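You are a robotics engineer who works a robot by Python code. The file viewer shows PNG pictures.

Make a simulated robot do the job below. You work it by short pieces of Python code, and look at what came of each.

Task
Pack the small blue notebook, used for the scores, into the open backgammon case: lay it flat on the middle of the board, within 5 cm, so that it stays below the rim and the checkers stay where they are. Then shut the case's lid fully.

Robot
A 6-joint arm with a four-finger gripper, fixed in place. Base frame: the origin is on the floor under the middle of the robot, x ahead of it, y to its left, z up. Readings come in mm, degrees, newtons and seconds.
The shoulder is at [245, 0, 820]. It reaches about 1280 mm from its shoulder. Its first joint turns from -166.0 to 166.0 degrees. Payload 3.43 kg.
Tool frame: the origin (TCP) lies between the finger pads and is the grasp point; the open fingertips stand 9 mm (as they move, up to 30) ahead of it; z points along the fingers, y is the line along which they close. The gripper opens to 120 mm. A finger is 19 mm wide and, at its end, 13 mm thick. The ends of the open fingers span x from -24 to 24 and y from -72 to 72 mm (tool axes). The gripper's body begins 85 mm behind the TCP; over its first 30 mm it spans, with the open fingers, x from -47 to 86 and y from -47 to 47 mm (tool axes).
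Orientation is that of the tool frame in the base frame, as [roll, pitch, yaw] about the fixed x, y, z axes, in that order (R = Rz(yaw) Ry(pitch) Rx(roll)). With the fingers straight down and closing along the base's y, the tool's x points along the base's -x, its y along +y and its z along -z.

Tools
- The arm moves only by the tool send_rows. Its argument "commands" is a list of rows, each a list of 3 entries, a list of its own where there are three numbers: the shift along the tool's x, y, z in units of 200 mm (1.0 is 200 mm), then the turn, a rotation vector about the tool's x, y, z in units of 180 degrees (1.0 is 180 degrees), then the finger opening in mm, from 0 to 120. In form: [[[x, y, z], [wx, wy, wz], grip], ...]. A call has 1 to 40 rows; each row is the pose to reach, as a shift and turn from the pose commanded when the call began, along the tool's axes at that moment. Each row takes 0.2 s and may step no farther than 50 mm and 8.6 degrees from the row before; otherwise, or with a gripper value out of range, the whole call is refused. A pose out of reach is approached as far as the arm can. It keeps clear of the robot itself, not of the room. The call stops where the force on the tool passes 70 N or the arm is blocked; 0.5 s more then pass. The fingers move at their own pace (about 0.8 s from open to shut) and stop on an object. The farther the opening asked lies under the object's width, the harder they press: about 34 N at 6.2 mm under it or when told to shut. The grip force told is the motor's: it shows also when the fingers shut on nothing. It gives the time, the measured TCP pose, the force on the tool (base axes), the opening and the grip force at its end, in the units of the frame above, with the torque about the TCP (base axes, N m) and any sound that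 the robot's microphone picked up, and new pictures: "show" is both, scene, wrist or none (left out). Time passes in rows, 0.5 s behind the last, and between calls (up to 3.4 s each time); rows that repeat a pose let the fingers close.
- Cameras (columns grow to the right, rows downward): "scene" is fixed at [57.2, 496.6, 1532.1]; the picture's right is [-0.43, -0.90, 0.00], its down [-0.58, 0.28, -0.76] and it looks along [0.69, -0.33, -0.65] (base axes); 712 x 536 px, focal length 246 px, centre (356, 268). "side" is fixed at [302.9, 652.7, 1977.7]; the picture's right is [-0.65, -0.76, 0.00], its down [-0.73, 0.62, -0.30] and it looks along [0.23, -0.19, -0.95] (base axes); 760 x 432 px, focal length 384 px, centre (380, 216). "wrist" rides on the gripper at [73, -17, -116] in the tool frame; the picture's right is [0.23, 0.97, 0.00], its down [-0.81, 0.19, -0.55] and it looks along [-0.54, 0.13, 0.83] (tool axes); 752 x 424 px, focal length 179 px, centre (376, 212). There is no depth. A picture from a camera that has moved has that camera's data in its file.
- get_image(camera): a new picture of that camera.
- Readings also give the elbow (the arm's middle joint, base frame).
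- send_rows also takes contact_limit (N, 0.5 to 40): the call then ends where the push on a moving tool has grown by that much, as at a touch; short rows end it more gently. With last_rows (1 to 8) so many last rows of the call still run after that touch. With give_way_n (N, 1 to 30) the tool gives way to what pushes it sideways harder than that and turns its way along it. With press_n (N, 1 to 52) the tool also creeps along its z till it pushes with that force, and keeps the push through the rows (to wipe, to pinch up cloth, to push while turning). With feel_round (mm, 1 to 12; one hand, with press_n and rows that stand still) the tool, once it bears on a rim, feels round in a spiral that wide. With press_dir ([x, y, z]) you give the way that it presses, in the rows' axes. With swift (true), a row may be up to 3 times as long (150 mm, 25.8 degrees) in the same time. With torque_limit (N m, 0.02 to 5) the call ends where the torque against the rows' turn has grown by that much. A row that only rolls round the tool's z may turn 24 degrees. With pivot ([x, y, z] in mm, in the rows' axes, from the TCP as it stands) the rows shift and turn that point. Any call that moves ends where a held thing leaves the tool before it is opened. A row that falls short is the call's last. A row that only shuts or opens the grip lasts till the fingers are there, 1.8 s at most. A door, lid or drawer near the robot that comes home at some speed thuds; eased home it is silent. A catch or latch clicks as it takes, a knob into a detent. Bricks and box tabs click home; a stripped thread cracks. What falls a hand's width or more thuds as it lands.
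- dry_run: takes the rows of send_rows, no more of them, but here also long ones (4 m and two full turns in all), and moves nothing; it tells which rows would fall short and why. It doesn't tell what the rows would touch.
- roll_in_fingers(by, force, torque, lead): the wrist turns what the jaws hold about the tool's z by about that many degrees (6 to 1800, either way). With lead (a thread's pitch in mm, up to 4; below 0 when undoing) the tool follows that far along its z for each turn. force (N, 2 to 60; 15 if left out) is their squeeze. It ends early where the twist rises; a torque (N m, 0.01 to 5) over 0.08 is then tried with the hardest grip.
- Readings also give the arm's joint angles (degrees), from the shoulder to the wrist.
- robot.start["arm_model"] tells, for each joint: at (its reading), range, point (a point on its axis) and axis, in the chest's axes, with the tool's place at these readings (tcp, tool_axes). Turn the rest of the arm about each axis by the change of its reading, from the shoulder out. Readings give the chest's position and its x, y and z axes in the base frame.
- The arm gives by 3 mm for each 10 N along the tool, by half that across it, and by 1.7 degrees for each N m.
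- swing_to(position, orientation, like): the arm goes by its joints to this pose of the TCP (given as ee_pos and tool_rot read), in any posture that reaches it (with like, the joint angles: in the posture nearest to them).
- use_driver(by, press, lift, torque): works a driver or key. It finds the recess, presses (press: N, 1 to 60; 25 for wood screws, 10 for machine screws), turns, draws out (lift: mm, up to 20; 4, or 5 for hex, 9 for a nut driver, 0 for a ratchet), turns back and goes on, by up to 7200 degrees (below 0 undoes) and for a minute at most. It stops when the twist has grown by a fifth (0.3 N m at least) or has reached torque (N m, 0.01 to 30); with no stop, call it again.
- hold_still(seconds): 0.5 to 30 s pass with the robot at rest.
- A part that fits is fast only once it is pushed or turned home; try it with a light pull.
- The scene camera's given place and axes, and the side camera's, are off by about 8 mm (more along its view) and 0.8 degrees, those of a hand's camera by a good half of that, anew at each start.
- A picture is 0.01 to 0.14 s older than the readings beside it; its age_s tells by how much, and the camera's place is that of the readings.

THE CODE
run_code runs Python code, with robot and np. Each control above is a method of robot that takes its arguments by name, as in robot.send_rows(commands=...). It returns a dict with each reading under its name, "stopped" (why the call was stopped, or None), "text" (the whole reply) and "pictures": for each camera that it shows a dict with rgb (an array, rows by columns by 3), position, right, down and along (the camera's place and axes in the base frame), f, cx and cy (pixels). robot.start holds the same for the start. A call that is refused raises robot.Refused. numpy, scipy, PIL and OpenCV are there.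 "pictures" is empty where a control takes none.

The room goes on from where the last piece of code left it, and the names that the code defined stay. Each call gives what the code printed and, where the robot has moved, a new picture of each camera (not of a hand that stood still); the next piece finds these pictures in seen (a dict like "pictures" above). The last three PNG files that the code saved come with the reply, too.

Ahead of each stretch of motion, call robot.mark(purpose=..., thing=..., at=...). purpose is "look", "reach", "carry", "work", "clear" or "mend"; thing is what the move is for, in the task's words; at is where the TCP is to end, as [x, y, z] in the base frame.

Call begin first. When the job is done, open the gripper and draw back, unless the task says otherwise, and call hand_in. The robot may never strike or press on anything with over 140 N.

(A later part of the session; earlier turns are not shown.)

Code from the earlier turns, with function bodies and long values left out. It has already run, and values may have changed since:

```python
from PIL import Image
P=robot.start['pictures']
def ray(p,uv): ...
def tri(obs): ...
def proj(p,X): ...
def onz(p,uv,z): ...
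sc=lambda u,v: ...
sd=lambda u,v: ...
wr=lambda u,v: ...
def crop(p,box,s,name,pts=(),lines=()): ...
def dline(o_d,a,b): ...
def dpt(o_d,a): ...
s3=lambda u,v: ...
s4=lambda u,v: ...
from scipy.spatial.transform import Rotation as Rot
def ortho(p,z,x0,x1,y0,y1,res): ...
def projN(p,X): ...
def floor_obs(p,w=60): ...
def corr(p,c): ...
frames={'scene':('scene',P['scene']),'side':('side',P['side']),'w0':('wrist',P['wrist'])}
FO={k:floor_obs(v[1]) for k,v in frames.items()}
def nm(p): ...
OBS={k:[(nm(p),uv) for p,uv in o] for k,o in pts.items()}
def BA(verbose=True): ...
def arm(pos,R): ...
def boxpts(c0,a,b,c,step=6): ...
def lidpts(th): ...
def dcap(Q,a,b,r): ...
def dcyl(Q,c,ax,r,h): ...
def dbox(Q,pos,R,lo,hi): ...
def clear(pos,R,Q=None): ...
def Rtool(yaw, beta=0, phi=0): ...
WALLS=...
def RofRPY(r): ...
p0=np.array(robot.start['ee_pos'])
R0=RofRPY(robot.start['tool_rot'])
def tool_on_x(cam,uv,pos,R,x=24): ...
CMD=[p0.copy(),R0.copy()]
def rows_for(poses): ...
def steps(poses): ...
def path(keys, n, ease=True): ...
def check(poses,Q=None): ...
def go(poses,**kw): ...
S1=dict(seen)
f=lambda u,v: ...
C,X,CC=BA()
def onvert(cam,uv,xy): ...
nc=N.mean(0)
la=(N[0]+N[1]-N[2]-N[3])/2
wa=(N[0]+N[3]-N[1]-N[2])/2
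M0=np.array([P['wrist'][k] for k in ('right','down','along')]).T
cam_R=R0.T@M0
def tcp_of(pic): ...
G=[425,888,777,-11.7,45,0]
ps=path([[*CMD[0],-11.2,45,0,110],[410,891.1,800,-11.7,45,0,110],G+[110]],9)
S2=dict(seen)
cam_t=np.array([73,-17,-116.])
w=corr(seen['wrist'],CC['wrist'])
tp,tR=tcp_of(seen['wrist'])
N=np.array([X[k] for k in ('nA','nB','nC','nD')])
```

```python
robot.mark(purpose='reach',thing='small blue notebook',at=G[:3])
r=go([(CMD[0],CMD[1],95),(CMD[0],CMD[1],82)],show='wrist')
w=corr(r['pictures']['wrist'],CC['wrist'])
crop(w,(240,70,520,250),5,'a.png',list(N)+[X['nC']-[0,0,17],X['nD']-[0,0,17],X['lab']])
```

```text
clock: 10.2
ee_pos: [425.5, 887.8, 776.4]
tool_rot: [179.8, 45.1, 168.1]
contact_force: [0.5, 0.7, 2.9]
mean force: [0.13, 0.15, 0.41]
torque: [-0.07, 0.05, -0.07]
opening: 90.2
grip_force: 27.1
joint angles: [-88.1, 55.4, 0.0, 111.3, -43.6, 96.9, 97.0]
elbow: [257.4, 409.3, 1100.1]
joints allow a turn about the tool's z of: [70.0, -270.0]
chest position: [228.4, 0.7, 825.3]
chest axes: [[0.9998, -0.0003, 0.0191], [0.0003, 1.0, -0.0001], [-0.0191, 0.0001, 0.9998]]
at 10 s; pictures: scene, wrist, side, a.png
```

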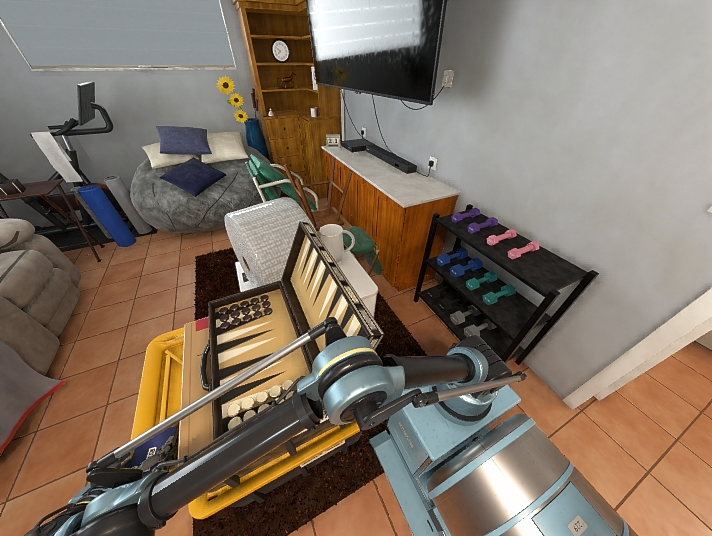

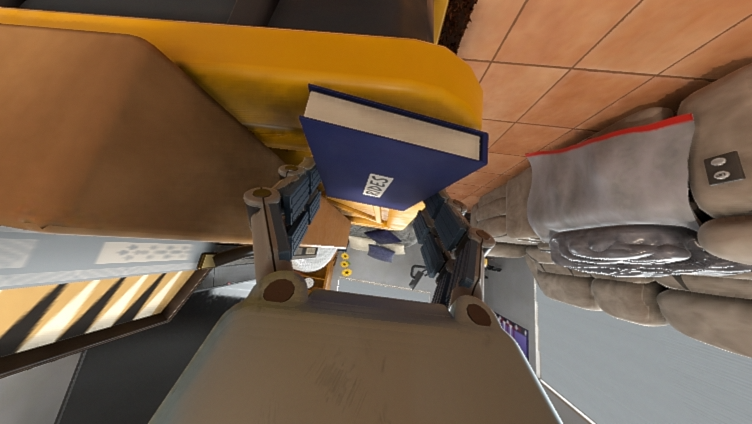

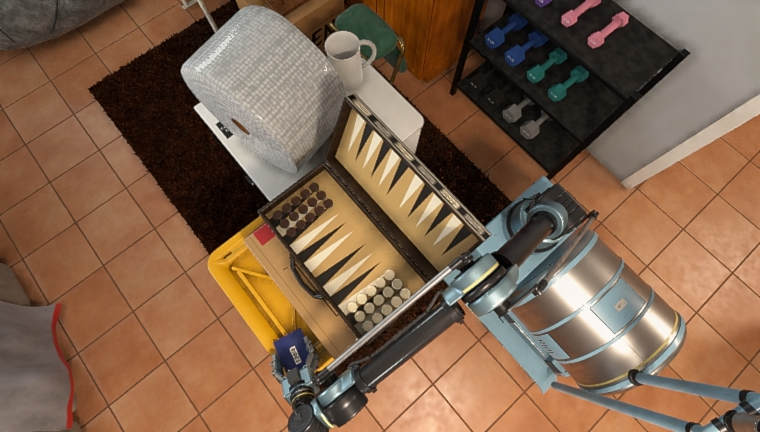

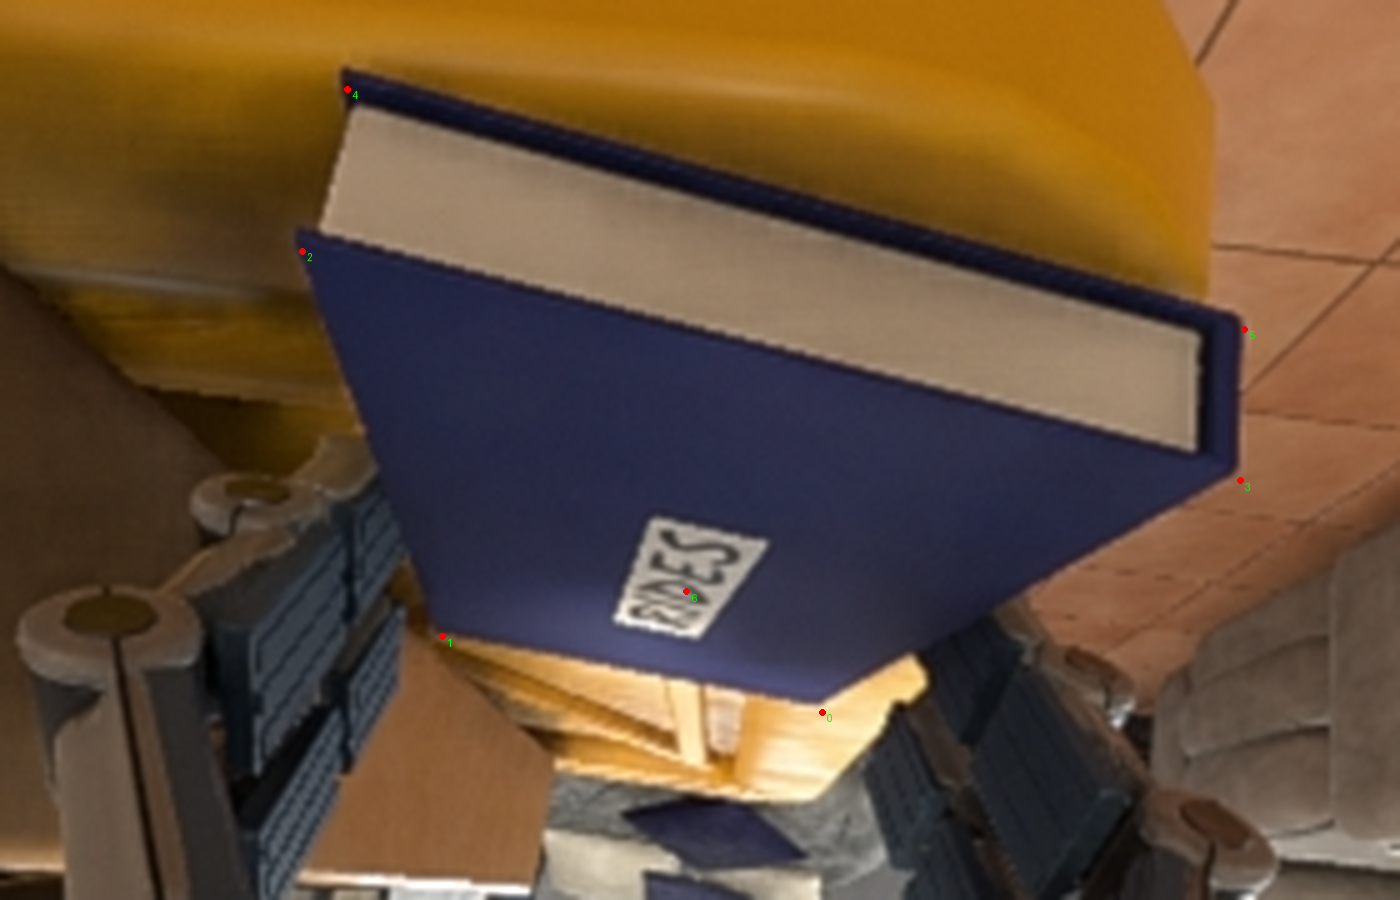

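```python
S3=dict(seen)
robot.mark(purpose='carry',thing='small blue notebook',at=[564,580,860])
ps=path([G+[82],[423,889,820,-11.7,45,0,82]],5);check(ps)
r=go(ps,show='wrist')
w=corr(r['pictures']['wrist'],CC['wrist'])
crop(w,(240,70,520,250),5,'a.png')
```

```text
{'up': 28, 'el': 17, 'fo': 66, 'wr': 330, 'hand': 402} [10.7  0. ]
clock: 11.5
ee_pos: [423.0, 888.7, 819.5]
tool_rot: [179.8, 45.1, 168.1]
contact_force: [0.1, -0.2, -1.0]
torque: [0.01, 0.02, 0.0]
opening: 90.2
grip_force: 33.4
joint angles: [-88.2, 53.6, 0.0, 107.2, -43.6, 97.0, 97.1]
elbow: [256.7, 401.9, 1114.5]
joints allow a turn about the tool's z of: [70.0, -270.0]
chest position: [228.4, 0.7, 825.3]
chest axes: [[0.9998, -0.0003, 0.0191], [0.0003, 1.0, -0.0001], [-0.0191, 0.0001, 0.9998]]
at 12 s; pictures: scene, wrist, side, a.png
```

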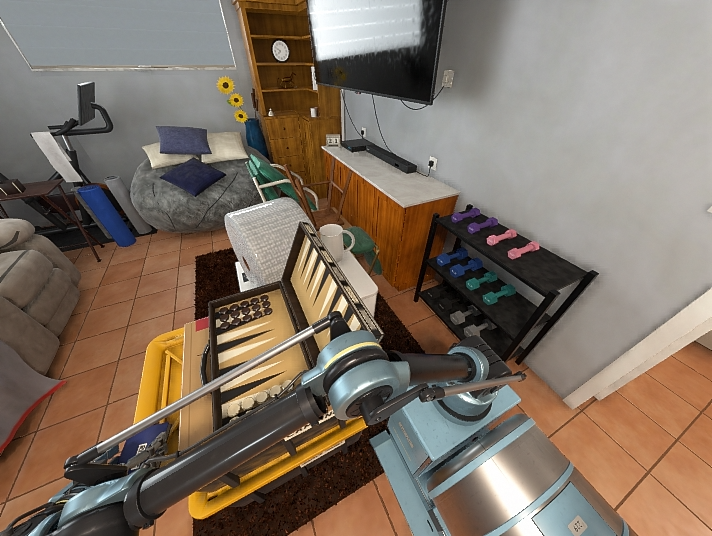

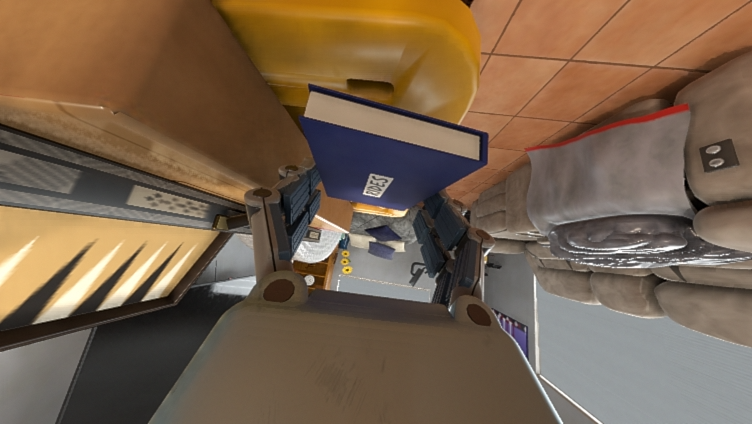

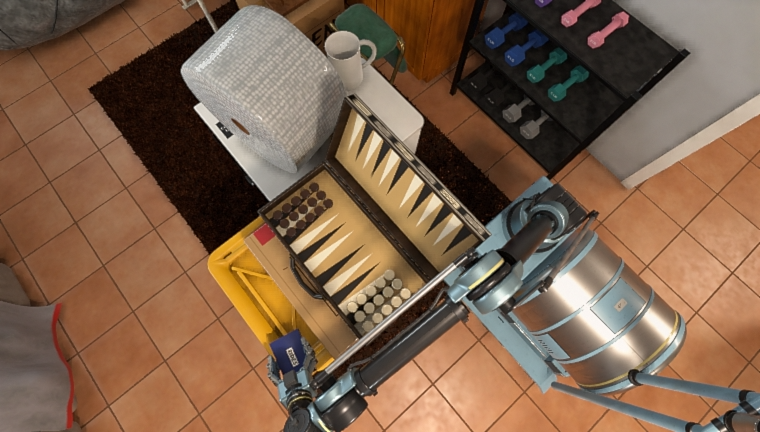

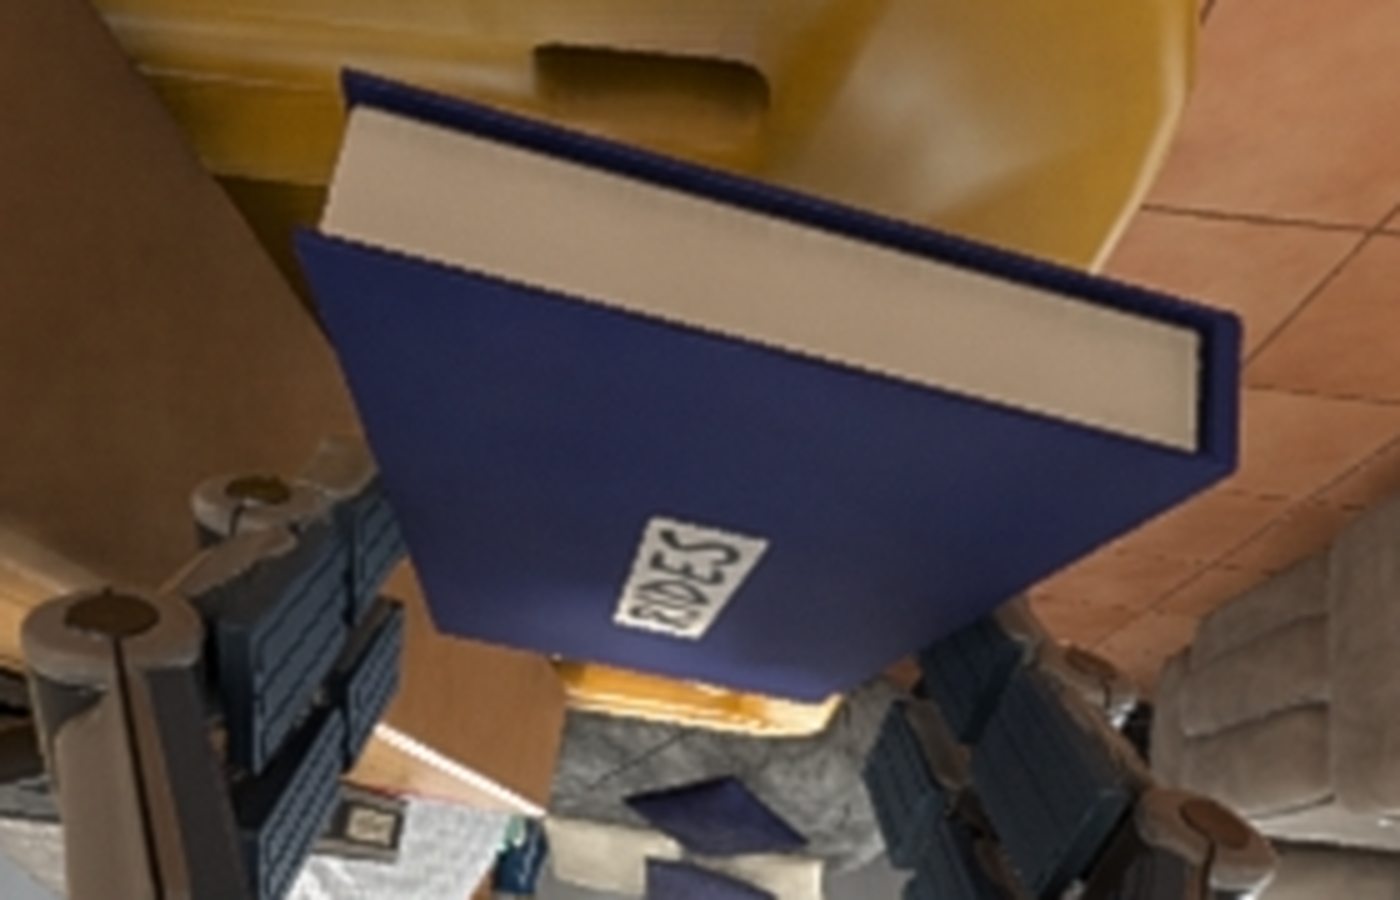

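```python
K=[[423,889,820,-11.7,45,0,82],[424,850,895,-11.7,45,0,82],[448,750,935,-11.7,45,0,82],[530,620,925,-11.7,45,0,82],[564,580,882,-11.7,45,0,82]]
ps=path(K,20);check(ps);check(ps,WALLS)
print([round(dbox(WALLS,p,Rot.from_euler('z',-11.7,degrees=True).as_matrix(),[-66,-60,-35],[66,60,0])) for p,R,g in ps])
robot.mark(purpose='carry',thing='small blue notebook',at=[564,580,860])
r=go(ps)
```

```text
{'up': 29, 'el': 17, 'fo': 42, 'wr': 80, 'hand': 115} [27.5  0. ]
{'up': 215, 'el': 212, 'fo': 141, 'wr': 129, 'hand': 42} [27.5  0. ]
[107, 102, 94, 84, 72, 57, 43, 38, 42, 43, 42, 41, 40, 38, 35, 33, 31, 32, 38, 44]
clock: 15.9
ee_pos: [563.9, 579.0, 880.3]
tool_rot: [179.8, 45.2, 168.1]
contact_force: [0.9, 0.3, -1.1]
torque: [0.02, -0.04, 0.02]
opening: 90.2
grip_force: 33.8
joint angles: [-74.5, 19.8, 0.0, 123.8, -44.1, 87.4, 87.2]
elbow: [290.9, 161.3, 1289.2]
joints allow a turn about the tool's z of: [80.0, -260.0]
chest position: [228.5, 0.7, 825.3]
chest axes: [[0.9998, -0.0003, 0.019], [0.0003, 1.0, -0.0001], [-0.019, 0.0001, 0.9998]]
at 16 s; pictures: scene, wrist, side
```

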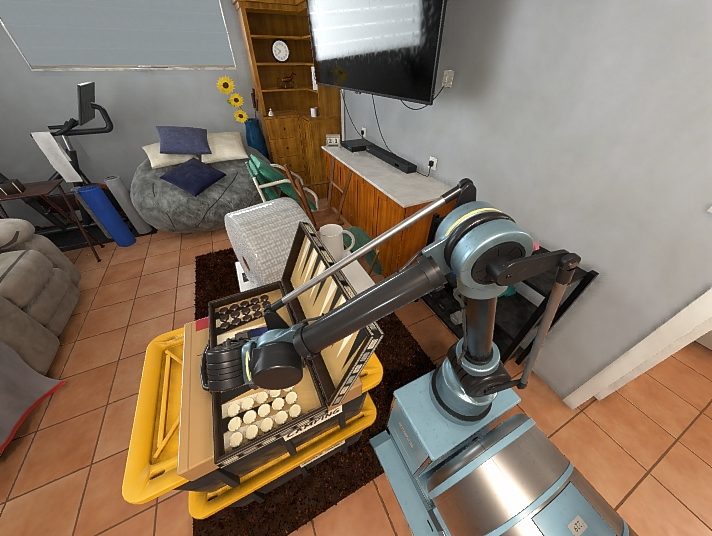

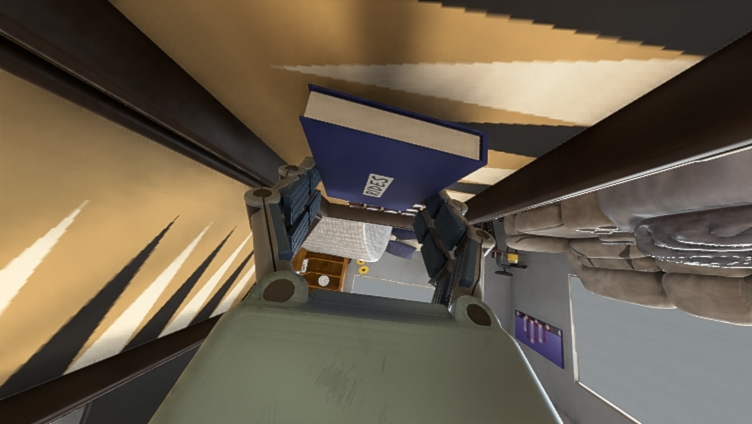

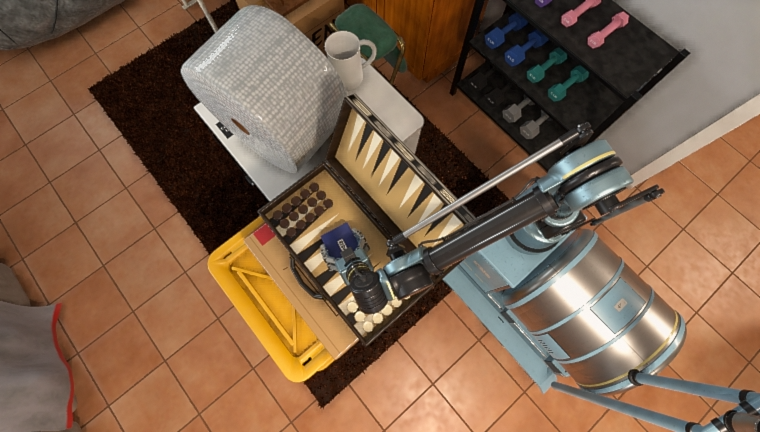

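```python
S4=dict(seen)
w=corr(seen['wrist'],CC['wrist'])
print(tri([(w,(268,66)),(C['side'],(190+733/4,80+690/4)),(C['scene'],(100+735/4,200+642/4))]))
ps=[(np.array([564,580,z]),CMD[1],82) for z in (877,872,868,865,863,861.5,860,858.5,857,855.5,854,852.5)]
check(ps);check(ps,WALLS)
r=go(ps,contact_limit=3)
```

```text
(array([499.75646727, 516.98417196, 827.39911239]), [0.5, 0.8, 0.8])
{'up': 164, 'el': 183, 'fo': 30, 'wr': 67, 'hand': 109} [5. 0.]
{'up': 375, 'el': 442, 'fo': 138, 'wr': 108, 'hand': 13} [5. 0.]
clock: 18.1
ee_pos: [564.6, 578.4, 861.0]
tool_rot: [179.8, 45.2, 168.1]
contact_force: [0.0, -0.5, -0.2]
torque: [-0.01, 0.03, 0.02]
opening: 90.2
grip_force: 33.3
joint angles: [-74.5, 21.1, 0.0, 126.2, -44.1, 87.4, 87.2]
elbow: [293.5, 172.1, 1285.3]
joints allow a turn about the tool's z of: [80.0, -260.0]
chest position: [228.5, 0.7, 825.3]
chest axes: [[0.9998, -0.0003, 0.019], [0.0003, 1.0, -0.0001], [-0.019, 0.0001, 0.9998]]
stopped in row 8: the force on the tool changed by as much as was asked; the commanded pose now lies on the row's line, as far along as the tool got
at 18 s; pictures: scene, wrist, side
```

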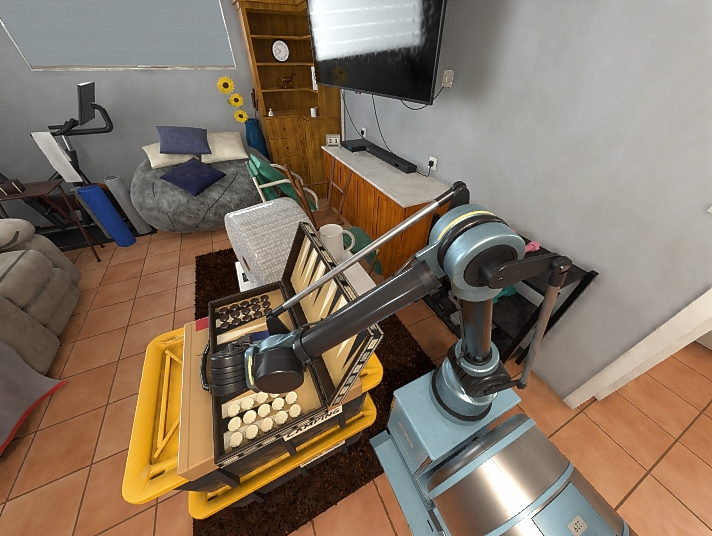

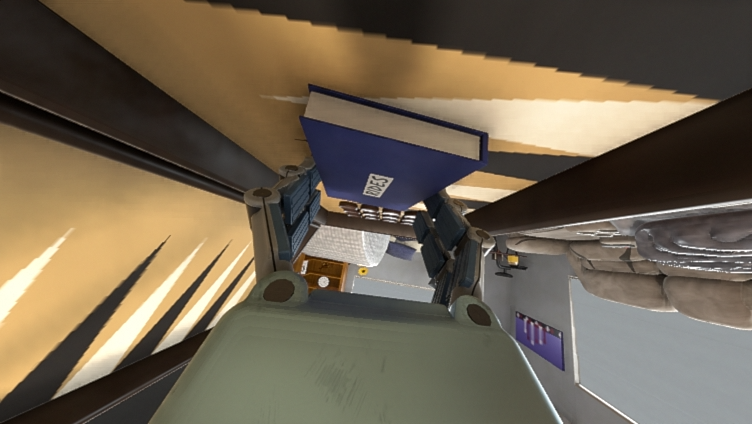

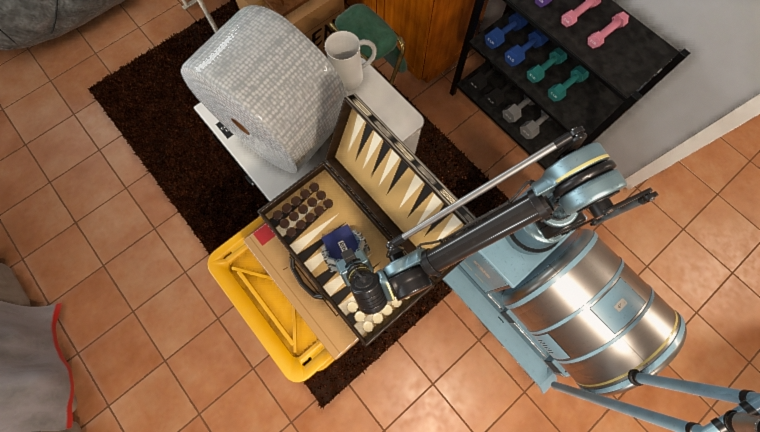

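```python
S5=dict(seen)
def t2(a,b): return tri([(C['scene'],sc(*a)[1]),(C['side'],sd(*b)[1])])
print('handle far',t2((432,585),(407,708)),'near',t2((435,755),(528,868)),'mid',t2((410,675),(440,805)))
print('mug',tri([(C['scene'],sc(925,120)[1]),(C['side'],(890/2.6,117/2.6))]),'roll',onz(C['side'],sd(425,370)[1],850),onz(C['side'],sd(425,370)[1],1000))
def wire(th,hy=446,hz=856,Ll=260,T=33,x0=306,x1=822):
    t=np.radians(th);u=np.array([0,np.cos(t),np.sin(t)]);n=np.array([0,-np.sin(t),np.cos(t)]);Ls=[]
    cs=[(0,0),(Ll,0),(Ll,T),(0,T),(0,0)]
    for a,b in cs[:4]: Ls.append([np.array([x,hy,hz])+a*u+b*n for x in np.linspace(x0,x1,40)])
    for x in (x0,x1):
        for (a,b),(c,d) in zip(cs,cs[1:]): Ls.append([np.array([x,hy,hz])+(a+(c-a)*s)*u+(b+(d-b)*s)*n for s in np.linspace(0,1,20)])
    return Ls
def vis(cam,Ls): 
    o=[[p for p in L if (p-cam['position'])@cam['along']>15] for L in Ls];return [L for L in o if len(L)>1]
BASEW=wire(0,T=-34)
w=corr(S4['wrist'],CC['wrist']);crop(w,(0,0,752,424),2.2,'a.png',lines=vis(w,wire(115.5)+BASEW))
w=corr(S2['wrist'],CC['wrist']);crop(w,(0,200,360,400),4.5,'b.png',lines=vis(w,wire(115.5)+BASEW))
crop(C['scene'],(290,310,400,440),10,'c.png',lines=vis(C['scene'],wire(115.5)+BASEW))
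```

```text
handle far (array([645.15016294, 716.1625688 , 839.46407188]), [3.9, 3.9]) near (array([492.42661897, 716.65384808, 850.49665362]), [1.1, 1.1]) mid (array([574.50242879, 738.17664849, 832.65853859]), [0.2, 0.2])
mug (array([1177.62280208,   95.07384025,  800.19516321]), [0.1, 0.1]) roll [853.47396585 538.25256579 850.        ] [ 780.41779624  553.26600996 1000.        ]
at 18 s; pictures: a.png, b.png, c.png
```

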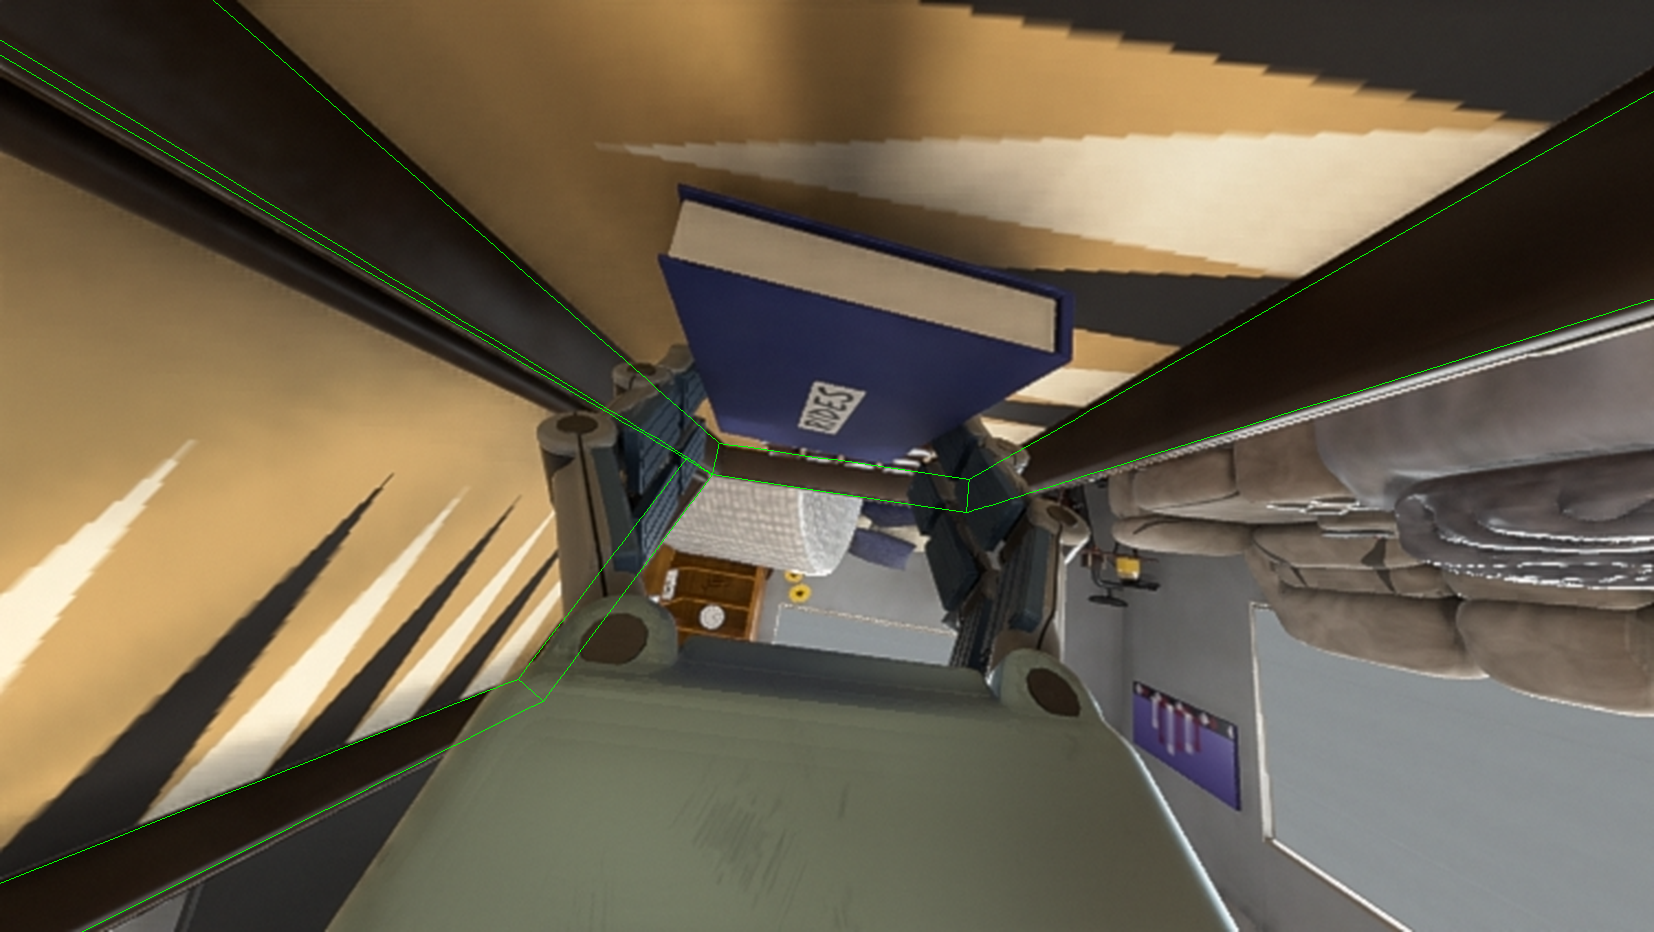

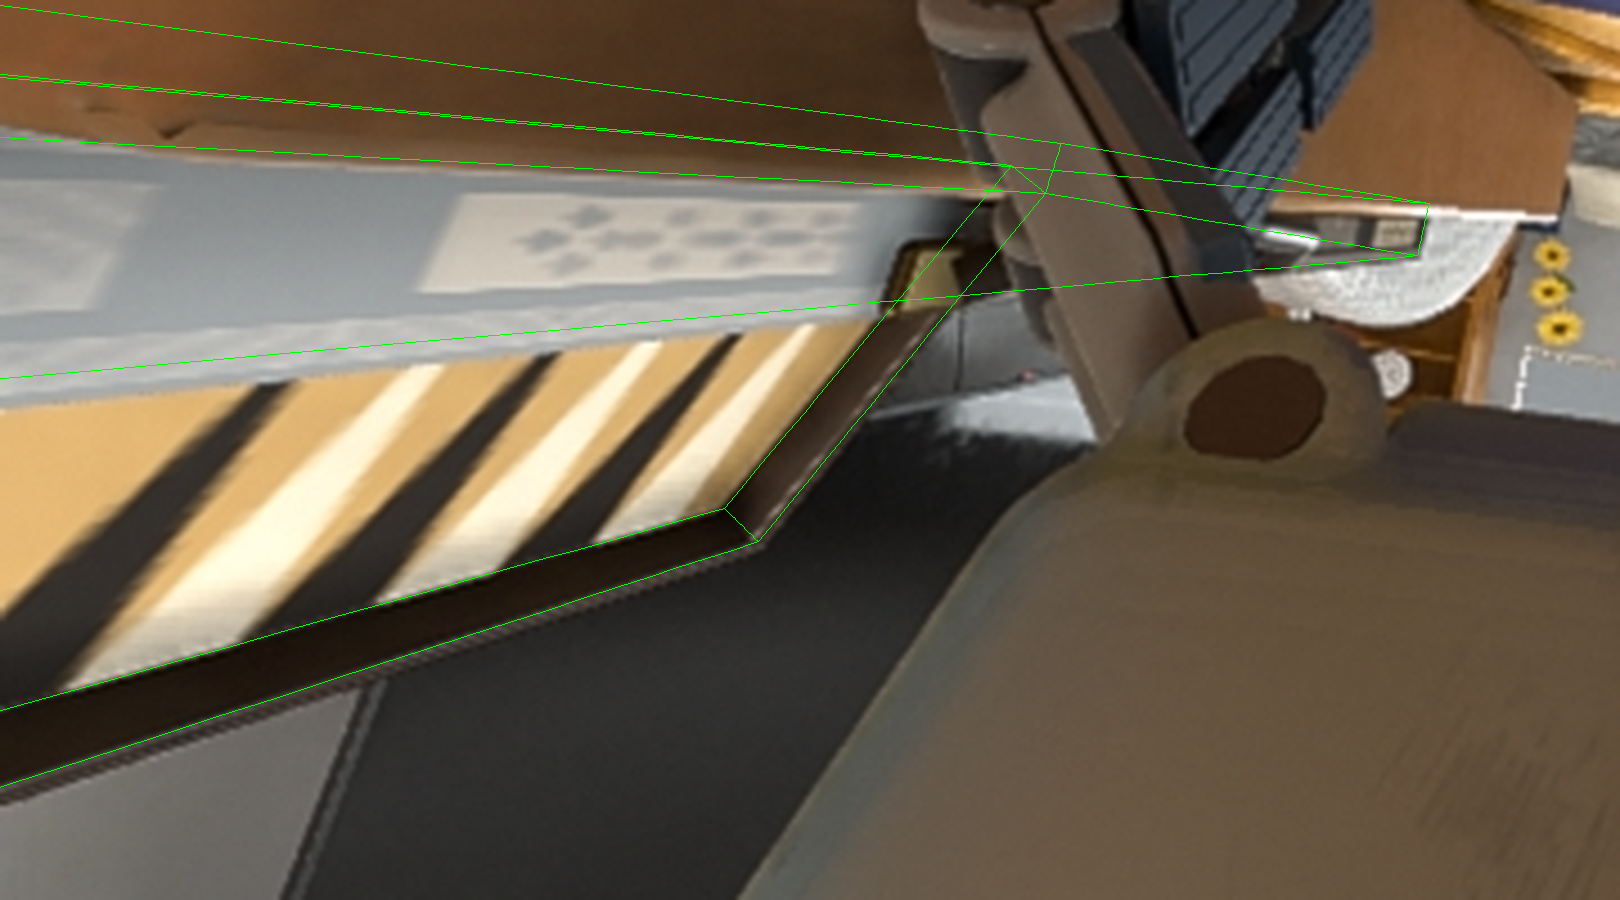

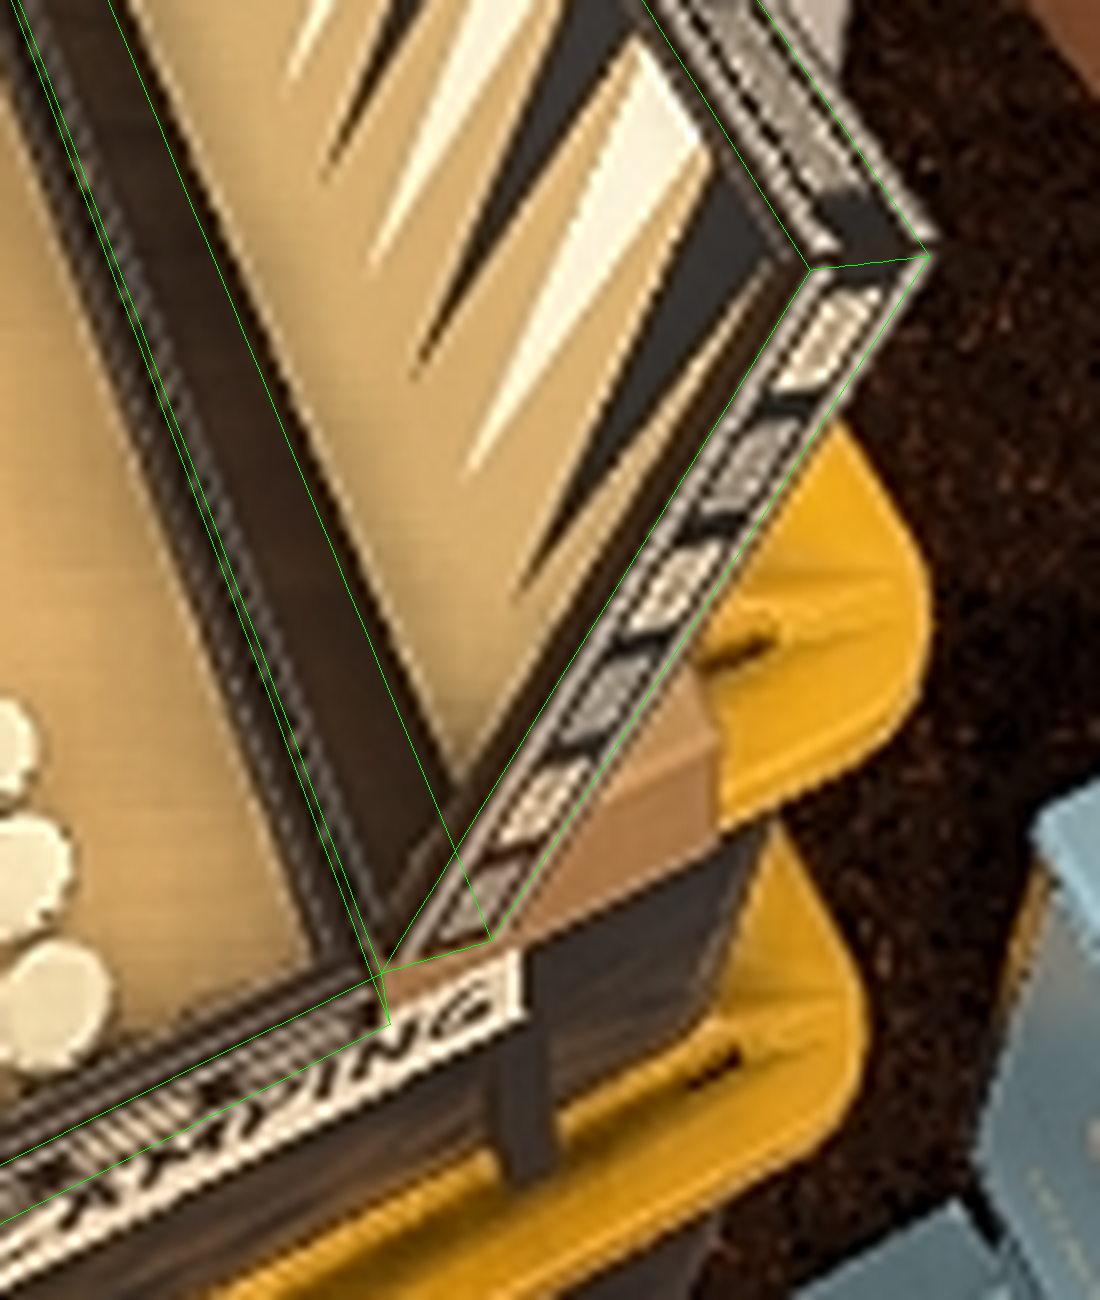

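```python
HY,HZ,LL,LTK=446.,859.,260.,34.
LID=lidpts(115.5)
def adv(g): return np.sqrt(53.7**2-(42.3-(120-g)/2)**2)-33.1
def fing(ps,Q): return [round(min(dbox(Q,p,R,[-24,g/2,-60],[24,g/2+22,9+adv(g)]),dbox(Q,p,R,[-24,-g/2-22,-60],[24,-g/2,9+adv(g)]))) for p,R,g in ps]
BETA,PHI,XL=25,-35,578.
def un(th):
    t=np.radians(th);return np.array([0,np.cos(t),np.sin(t)]),np.array([0,-np.sin(t),np.cos(t)])
def tip_pose(Q,phi,g):
    # Q: where the lowest pad corner of the +y finger is to be
    R=Rtool(0,BETA,phi);p=Q-R@[24,g/2,2.3+adv(g)];p[0]=XL;return p,R,g
def lid_pose(th,e=28,g=None):
    u,n=un(th);phi=float(np.clip(np.interp(th,[0,50,60,90,115.5],[PHI,PHI,-29,-3,12]),PHI,12));f=np.radians(phi)
    d=np.array([0,np.sin(f),-np.cos(f)]);yt=np.array([0,np.cos(f),np.sin(f)]);de=np.radians(phi+90-th)
    if g is None: g=max(44,(LTK+(e+7)*max(0,np.sin(de)))/np.cos(de)+10)
    play=np.interp(th,[60,85,115.5],[0,8,7])
    return tip_pose(np.array([0,HY,HZ])+LL*u+e*d+play*yt,phi,g)
for th in (115.5,105,95,85,75,65,55,45,35,25,15,8):
    p,R,g=lid_pose(th,e=np.interp(th,[5,30],[16,28]));Q=lidpts(th)
    print(th,p.round(0),round(g),arm(p,R)['q'].round(0),{k:round(v) for k,v in clear(p,R,Q).items()},fing([(p,R,g)],Q))
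CMD[0]=np.array([564.2,579.3,861.]);CMD[1]=Rtool(-11.7,45)
pre=lid_pose(115.5,e=-22,g=52);pre=(pre[0]+pre[1]@[0,4,0],pre[1],52);print(pre[0])
K=[[*CMD[0],-11.7,45,0,106],[563,577,910,-11.7,45,0,106],[570,490,1090,-5,35,3,80],[576,385,1165,-1,27,9,56],[*pre[0],0,25,12,52]]
ps=[(CMD[0],CMD[1],106)]+path(K,18);check(ps);print(fing(ps,LID))
```

```text
115.5 [ 578.  318. 1093.] 45 [-47. -20.  89. -11.  65.] {'up': 342, 'el': 439, 'fo': 210, 'wr': 168, 'hand': 42} [0]
105 [ 578.  364. 1111.] 44 [-53. -13.  88. -16.  72.] {'up': 371, 'el': 432, 'fo': 202, 'wr': 168, 'hand': 42} [3]
95 [ 578.  409. 1121.] 44 [-58.  -7.  88. -21.  78.] {'up': 386, 'el': 422, 'fo': 193, 'wr': 168, 'hand': 42} [3]
85 [ 578.  455. 1123.] 44 [-62.   1.  88. -24.  85.] {'up': 384, 'el': 406, 'fo': 181, 'wr': 161, 'hand': 42} [2]
75 [ 578.  498. 1118.] 44 [-65.   8.  89. -28.  93.] {'up': 376, 'el': 388, 'fo': 168, 'wr': 151, 'hand': 42} [4]
65 [ 578.  538. 1106.] 44 [-68.  16.  90. -32. 101.] {'up': 359, 'el': 368, 'fo': 154, 'wr': 138, 'hand': 42} [2]
55 [ 578.  577. 1086.] 46 [-70.  23.  92. -35. 108.] {'up': 337, 'el': 348, 'fo': 140, 'wr': 124, 'hand': 40} [0]
45 [ 578.  610. 1059.] 51 [-71.  29.  94. -37. 111.] {'up': 317, 'el': 335, 'fo': 132, 'wr': 116, 'hand': 36} [0]
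35 [ 578.  636. 1026.] 59 [-72.  32.  96. -36. 111.] {'up': 304, 'el': 326, 'fo': 130, 'wr': 114, 'hand': 29} [0]
25 [578. 655. 991.] 68 [-72.  35.  99. -36. 112.] {'up': 292, 'el': 311, 'fo': 130, 'wr': 114, 'hand': 25} [0]
15 [578. 669. 954.] 78 [-72.  37. 102. -36. 112.] {'up': 282, 'el': 294, 'fo': 133, 'wr': 117, 'hand': 23} [0]
8 [578. 673. 926.] 86 [-72.  39. 105. -36. 112.] {'up': 278, 'el': 285, 'fo': 137, 'wr': 119, 'hand': 22} [0]
[ 578.          308.5185338  1141.72278234]
{'up': 167, 'el': 186, 'fo': 31, 'wr': 70, 'hand': 91} [33.   2.9]
[55, 57, 60, 65, 72, 76, 78, 78, 76, 72, 67, 60, 50, 37, 29, 27, 26, 26, 20]
at 18 s; pictures: none, as the robot has not moved
```

```python
robot.mark(purpose='clear',thing='small blue notebook',at=[563,577,900])
r=go([(CMD[0],CMD[1],106),(CMD[0]+[0,0,12],CMD[1],106),(np.array([563,577,900.]),CMD[1],106)])
robot.mark(purpose='reach',thing="case's lid",at=[578,318,1093])
K=[[*CMD[0],-11.7,45,0,106],[570,490,1090,-5,35,3,80],[576,385,1165,-1,27,9,56],[*pre[0],0,25,12,52]]
ps=path(K,15);check(ps);print(fing(ps,LID))
r=go(ps)
```

```text
clock: 19.8
ee_pos: [562.3, 575.3, 899.8]
tool_rot: [179.8, 45.2, 168.1]
contact_force: [0.1, -0.3, 0.4]
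torque: [-0.01, 0.01, -0.02]
opening: 105.7
grip_force: 0.1
joint angles: [-74.5, 18.4, 0.0, 121.6, -44.1, 87.4, 87.3]
elbow: [283.5, 152.4, 1294.9]
joints allow a turn about the tool's z of: [80.0, -260.0]
chest position: [228.4, 0.7, 825.3]
chest axes: [[0.9998, -0.0003, 0.019], [0.0003, 1.0, -0.0001], [-0.019, 0.0001, 0.9998]]
{'up': 194, 'el': 217, 'fo': 55, 'wr': 88, 'hand': 91} [36.8  3.2]
[64, 69, 73, 76, 77, 75, 72, 66, 58, 45, 32, 27, 26, 27, 20]
clock: 23.2
ee_pos: [575.9, 306.9, 1140.5]
tool_rot: [166.2, 24.6, 174.4]
contact_force: [0.1, -0.1, 0.2]
torque: [0.03, 0.02, -0.02]
opening: 53.2
grip_force: 0.1
joint angles: [-45.6, -20.6, 0.0, 82.6, -9.7, 64.8, 50.5]
elbow: [124.2, -126.0, 1283.7]
joints allow a turn about the tool's z of: [110.0, -220.0]
chest position: [228.5, 0.6, 825.3]
chest axes: [[0.9998, -0.0003, 0.019], [0.0003, 1.0, 0.0], [-0.019, 0.0, 0.9998]]
at 23 s; pictures: scene, wrist, side
```

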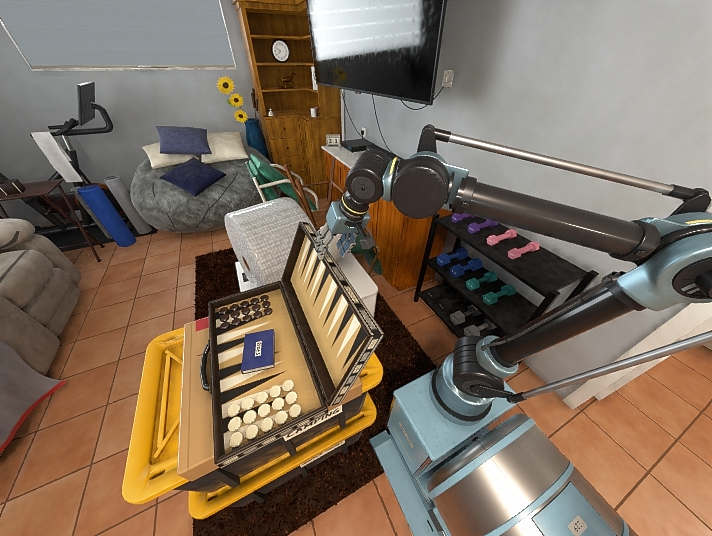

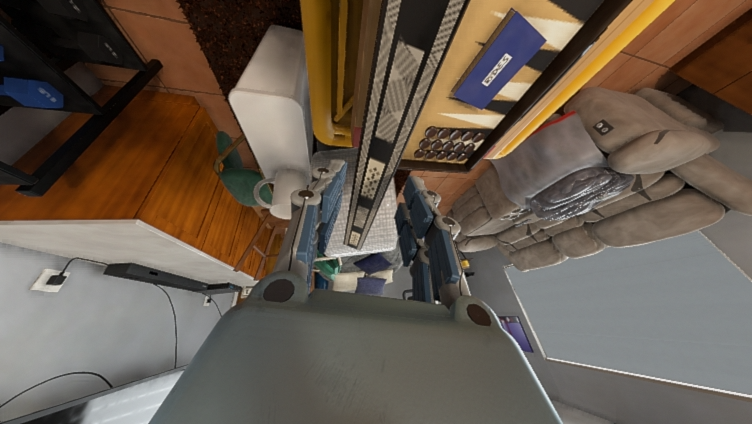

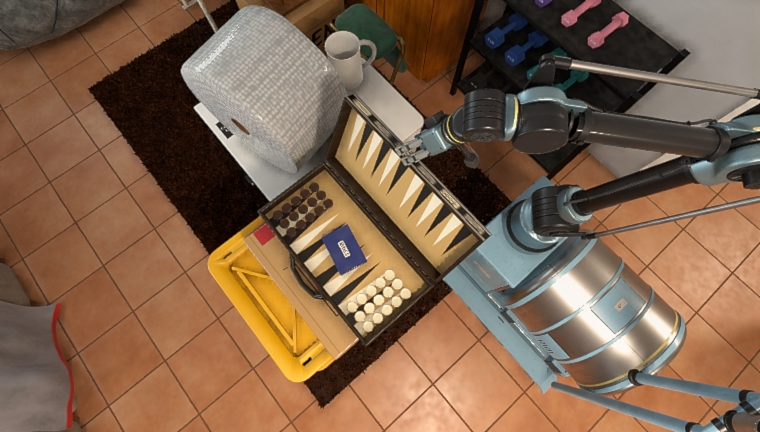

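```python
S6=dict(seen);w=corr(seen['wrist'],CC['wrist']);print(tcp_of(seen['wrist'])[0],CMD[0])
print('label',tri([(C['scene'],(259,348.5)),(C['side'],(343.7,249)),(w,(496.5,70))]))
print('case centre',np.mean([X[k] for k in ('ff','fn','bf','bn')],0))
crop(w,(300,0,640,270),4,'a.png',lines=vis(w,wire(115.5,hz=859,T=34)+wire(0,hz=859,T=-38)))
a=ortho(C['side'],836,290,840,420,760,.6);b=ortho(corr(seen['side'],CC['side']),836,290,840,420,760,.6)
Image.fromarray(np.hstack([a,b])).save('b.png')
```

```text
[ 577.64732849  307.47591526 1138.75550848] [ 578.          308.5185338  1141.72278234]
label (array([564.02862416, 577.95712234, 840.75044977]), [1.0, 0.9, 0.6])
case centre [565.27271109 576.02165614 855.49633382]
at 23 s; pictures: a.png, b.png
```

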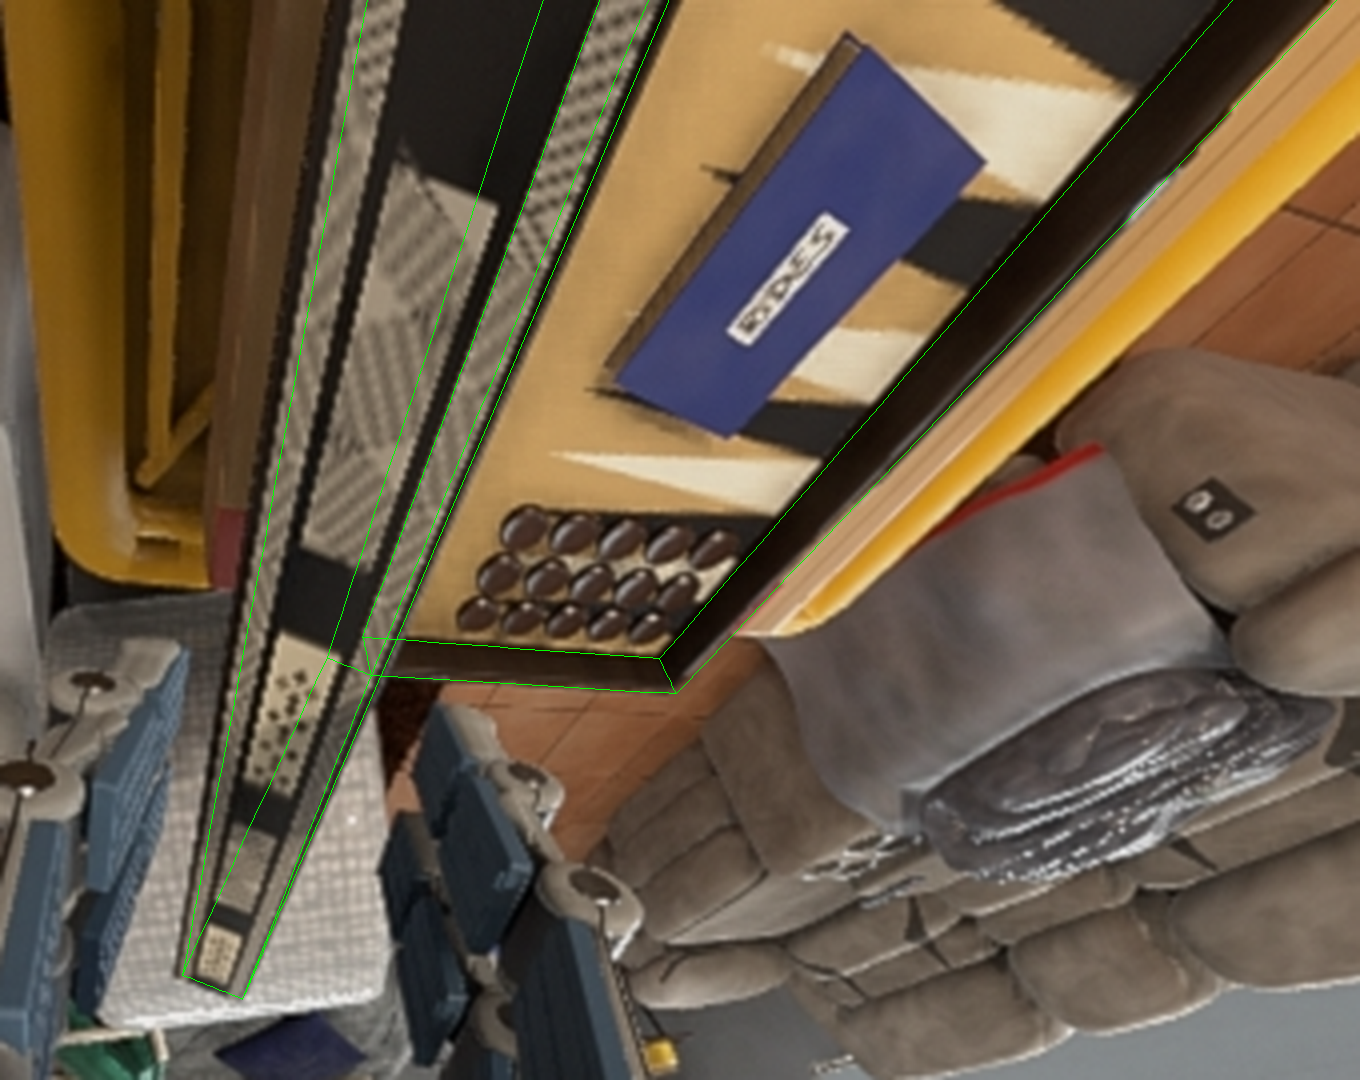

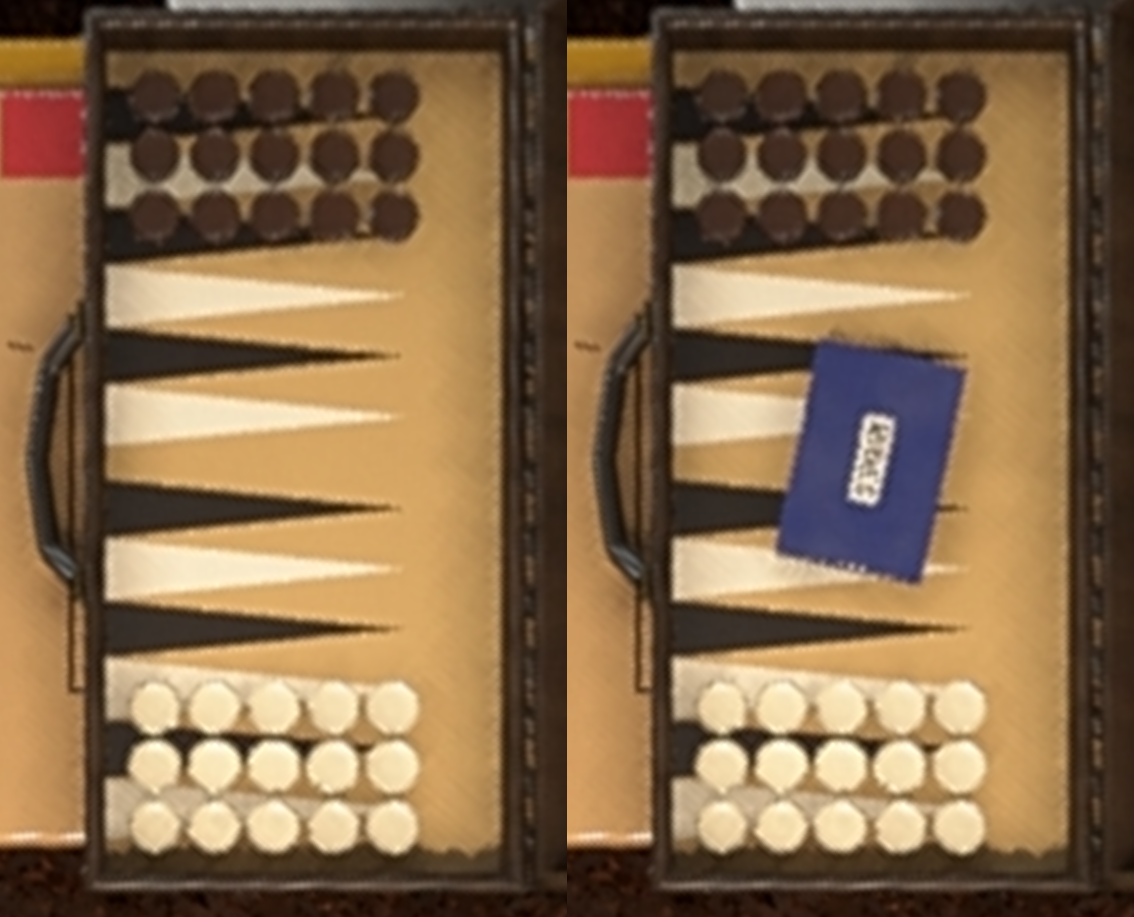

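```python
LTK=38.
CMD[0]=CMD[0]+np.array([-1,-1.5,-1.4])
ps=[lid_pose(115.5,e=e,g=g) for e,g in ((-12,50),(3,50),(18,50),(27,50))]
ps+=[lid_pose(th,g=50) for th in (114.5,113,111,108,104.5,100.5,96,91.5,87,83,79.5,76,72.5,69,65.5,62.5,60)]
print(steps(ps));print(robot.dry_run(commands=rows_for(ps+[lid_pose(th,e=np.interp(th,[0,5,30],[0,16,28])) for th in (50,40,30,20,10,5,0)]))['text'])
robot.mark(purpose='work',thing="case's lid",at=[578,680,900])
r=go(ps)
```

```text
(np.float64(20.79246596905709), np.float64(3.482352941176469))
every row is in reach
clock: 27.9
ee_pos: [578.7, 556.7, 1098.4]
tool_rot: [-148.7, 22.0, -167.5]
contact_force: [-0.9, 1.8, -0.7]
torque: [0.04, 0.09, 0.05]
opening: 50.0
grip_force: 0.7
joint angles: [-69.0, 19.7, 0.0, 91.0, -34.0, 105.3, 57.7]
elbow: [305.4, 154.1, 1288.5]
joints allow a turn about the tool's z of: [110.0, -230.0]
chest position: [228.4, 0.8, 825.3]
chest axes: [[0.9998, -0.0002, 0.019], [0.0002, 1.0, -0.0003], [-0.019, 0.0003, 0.9998]]
at 28 s; pictures: scene, wrist, side
```

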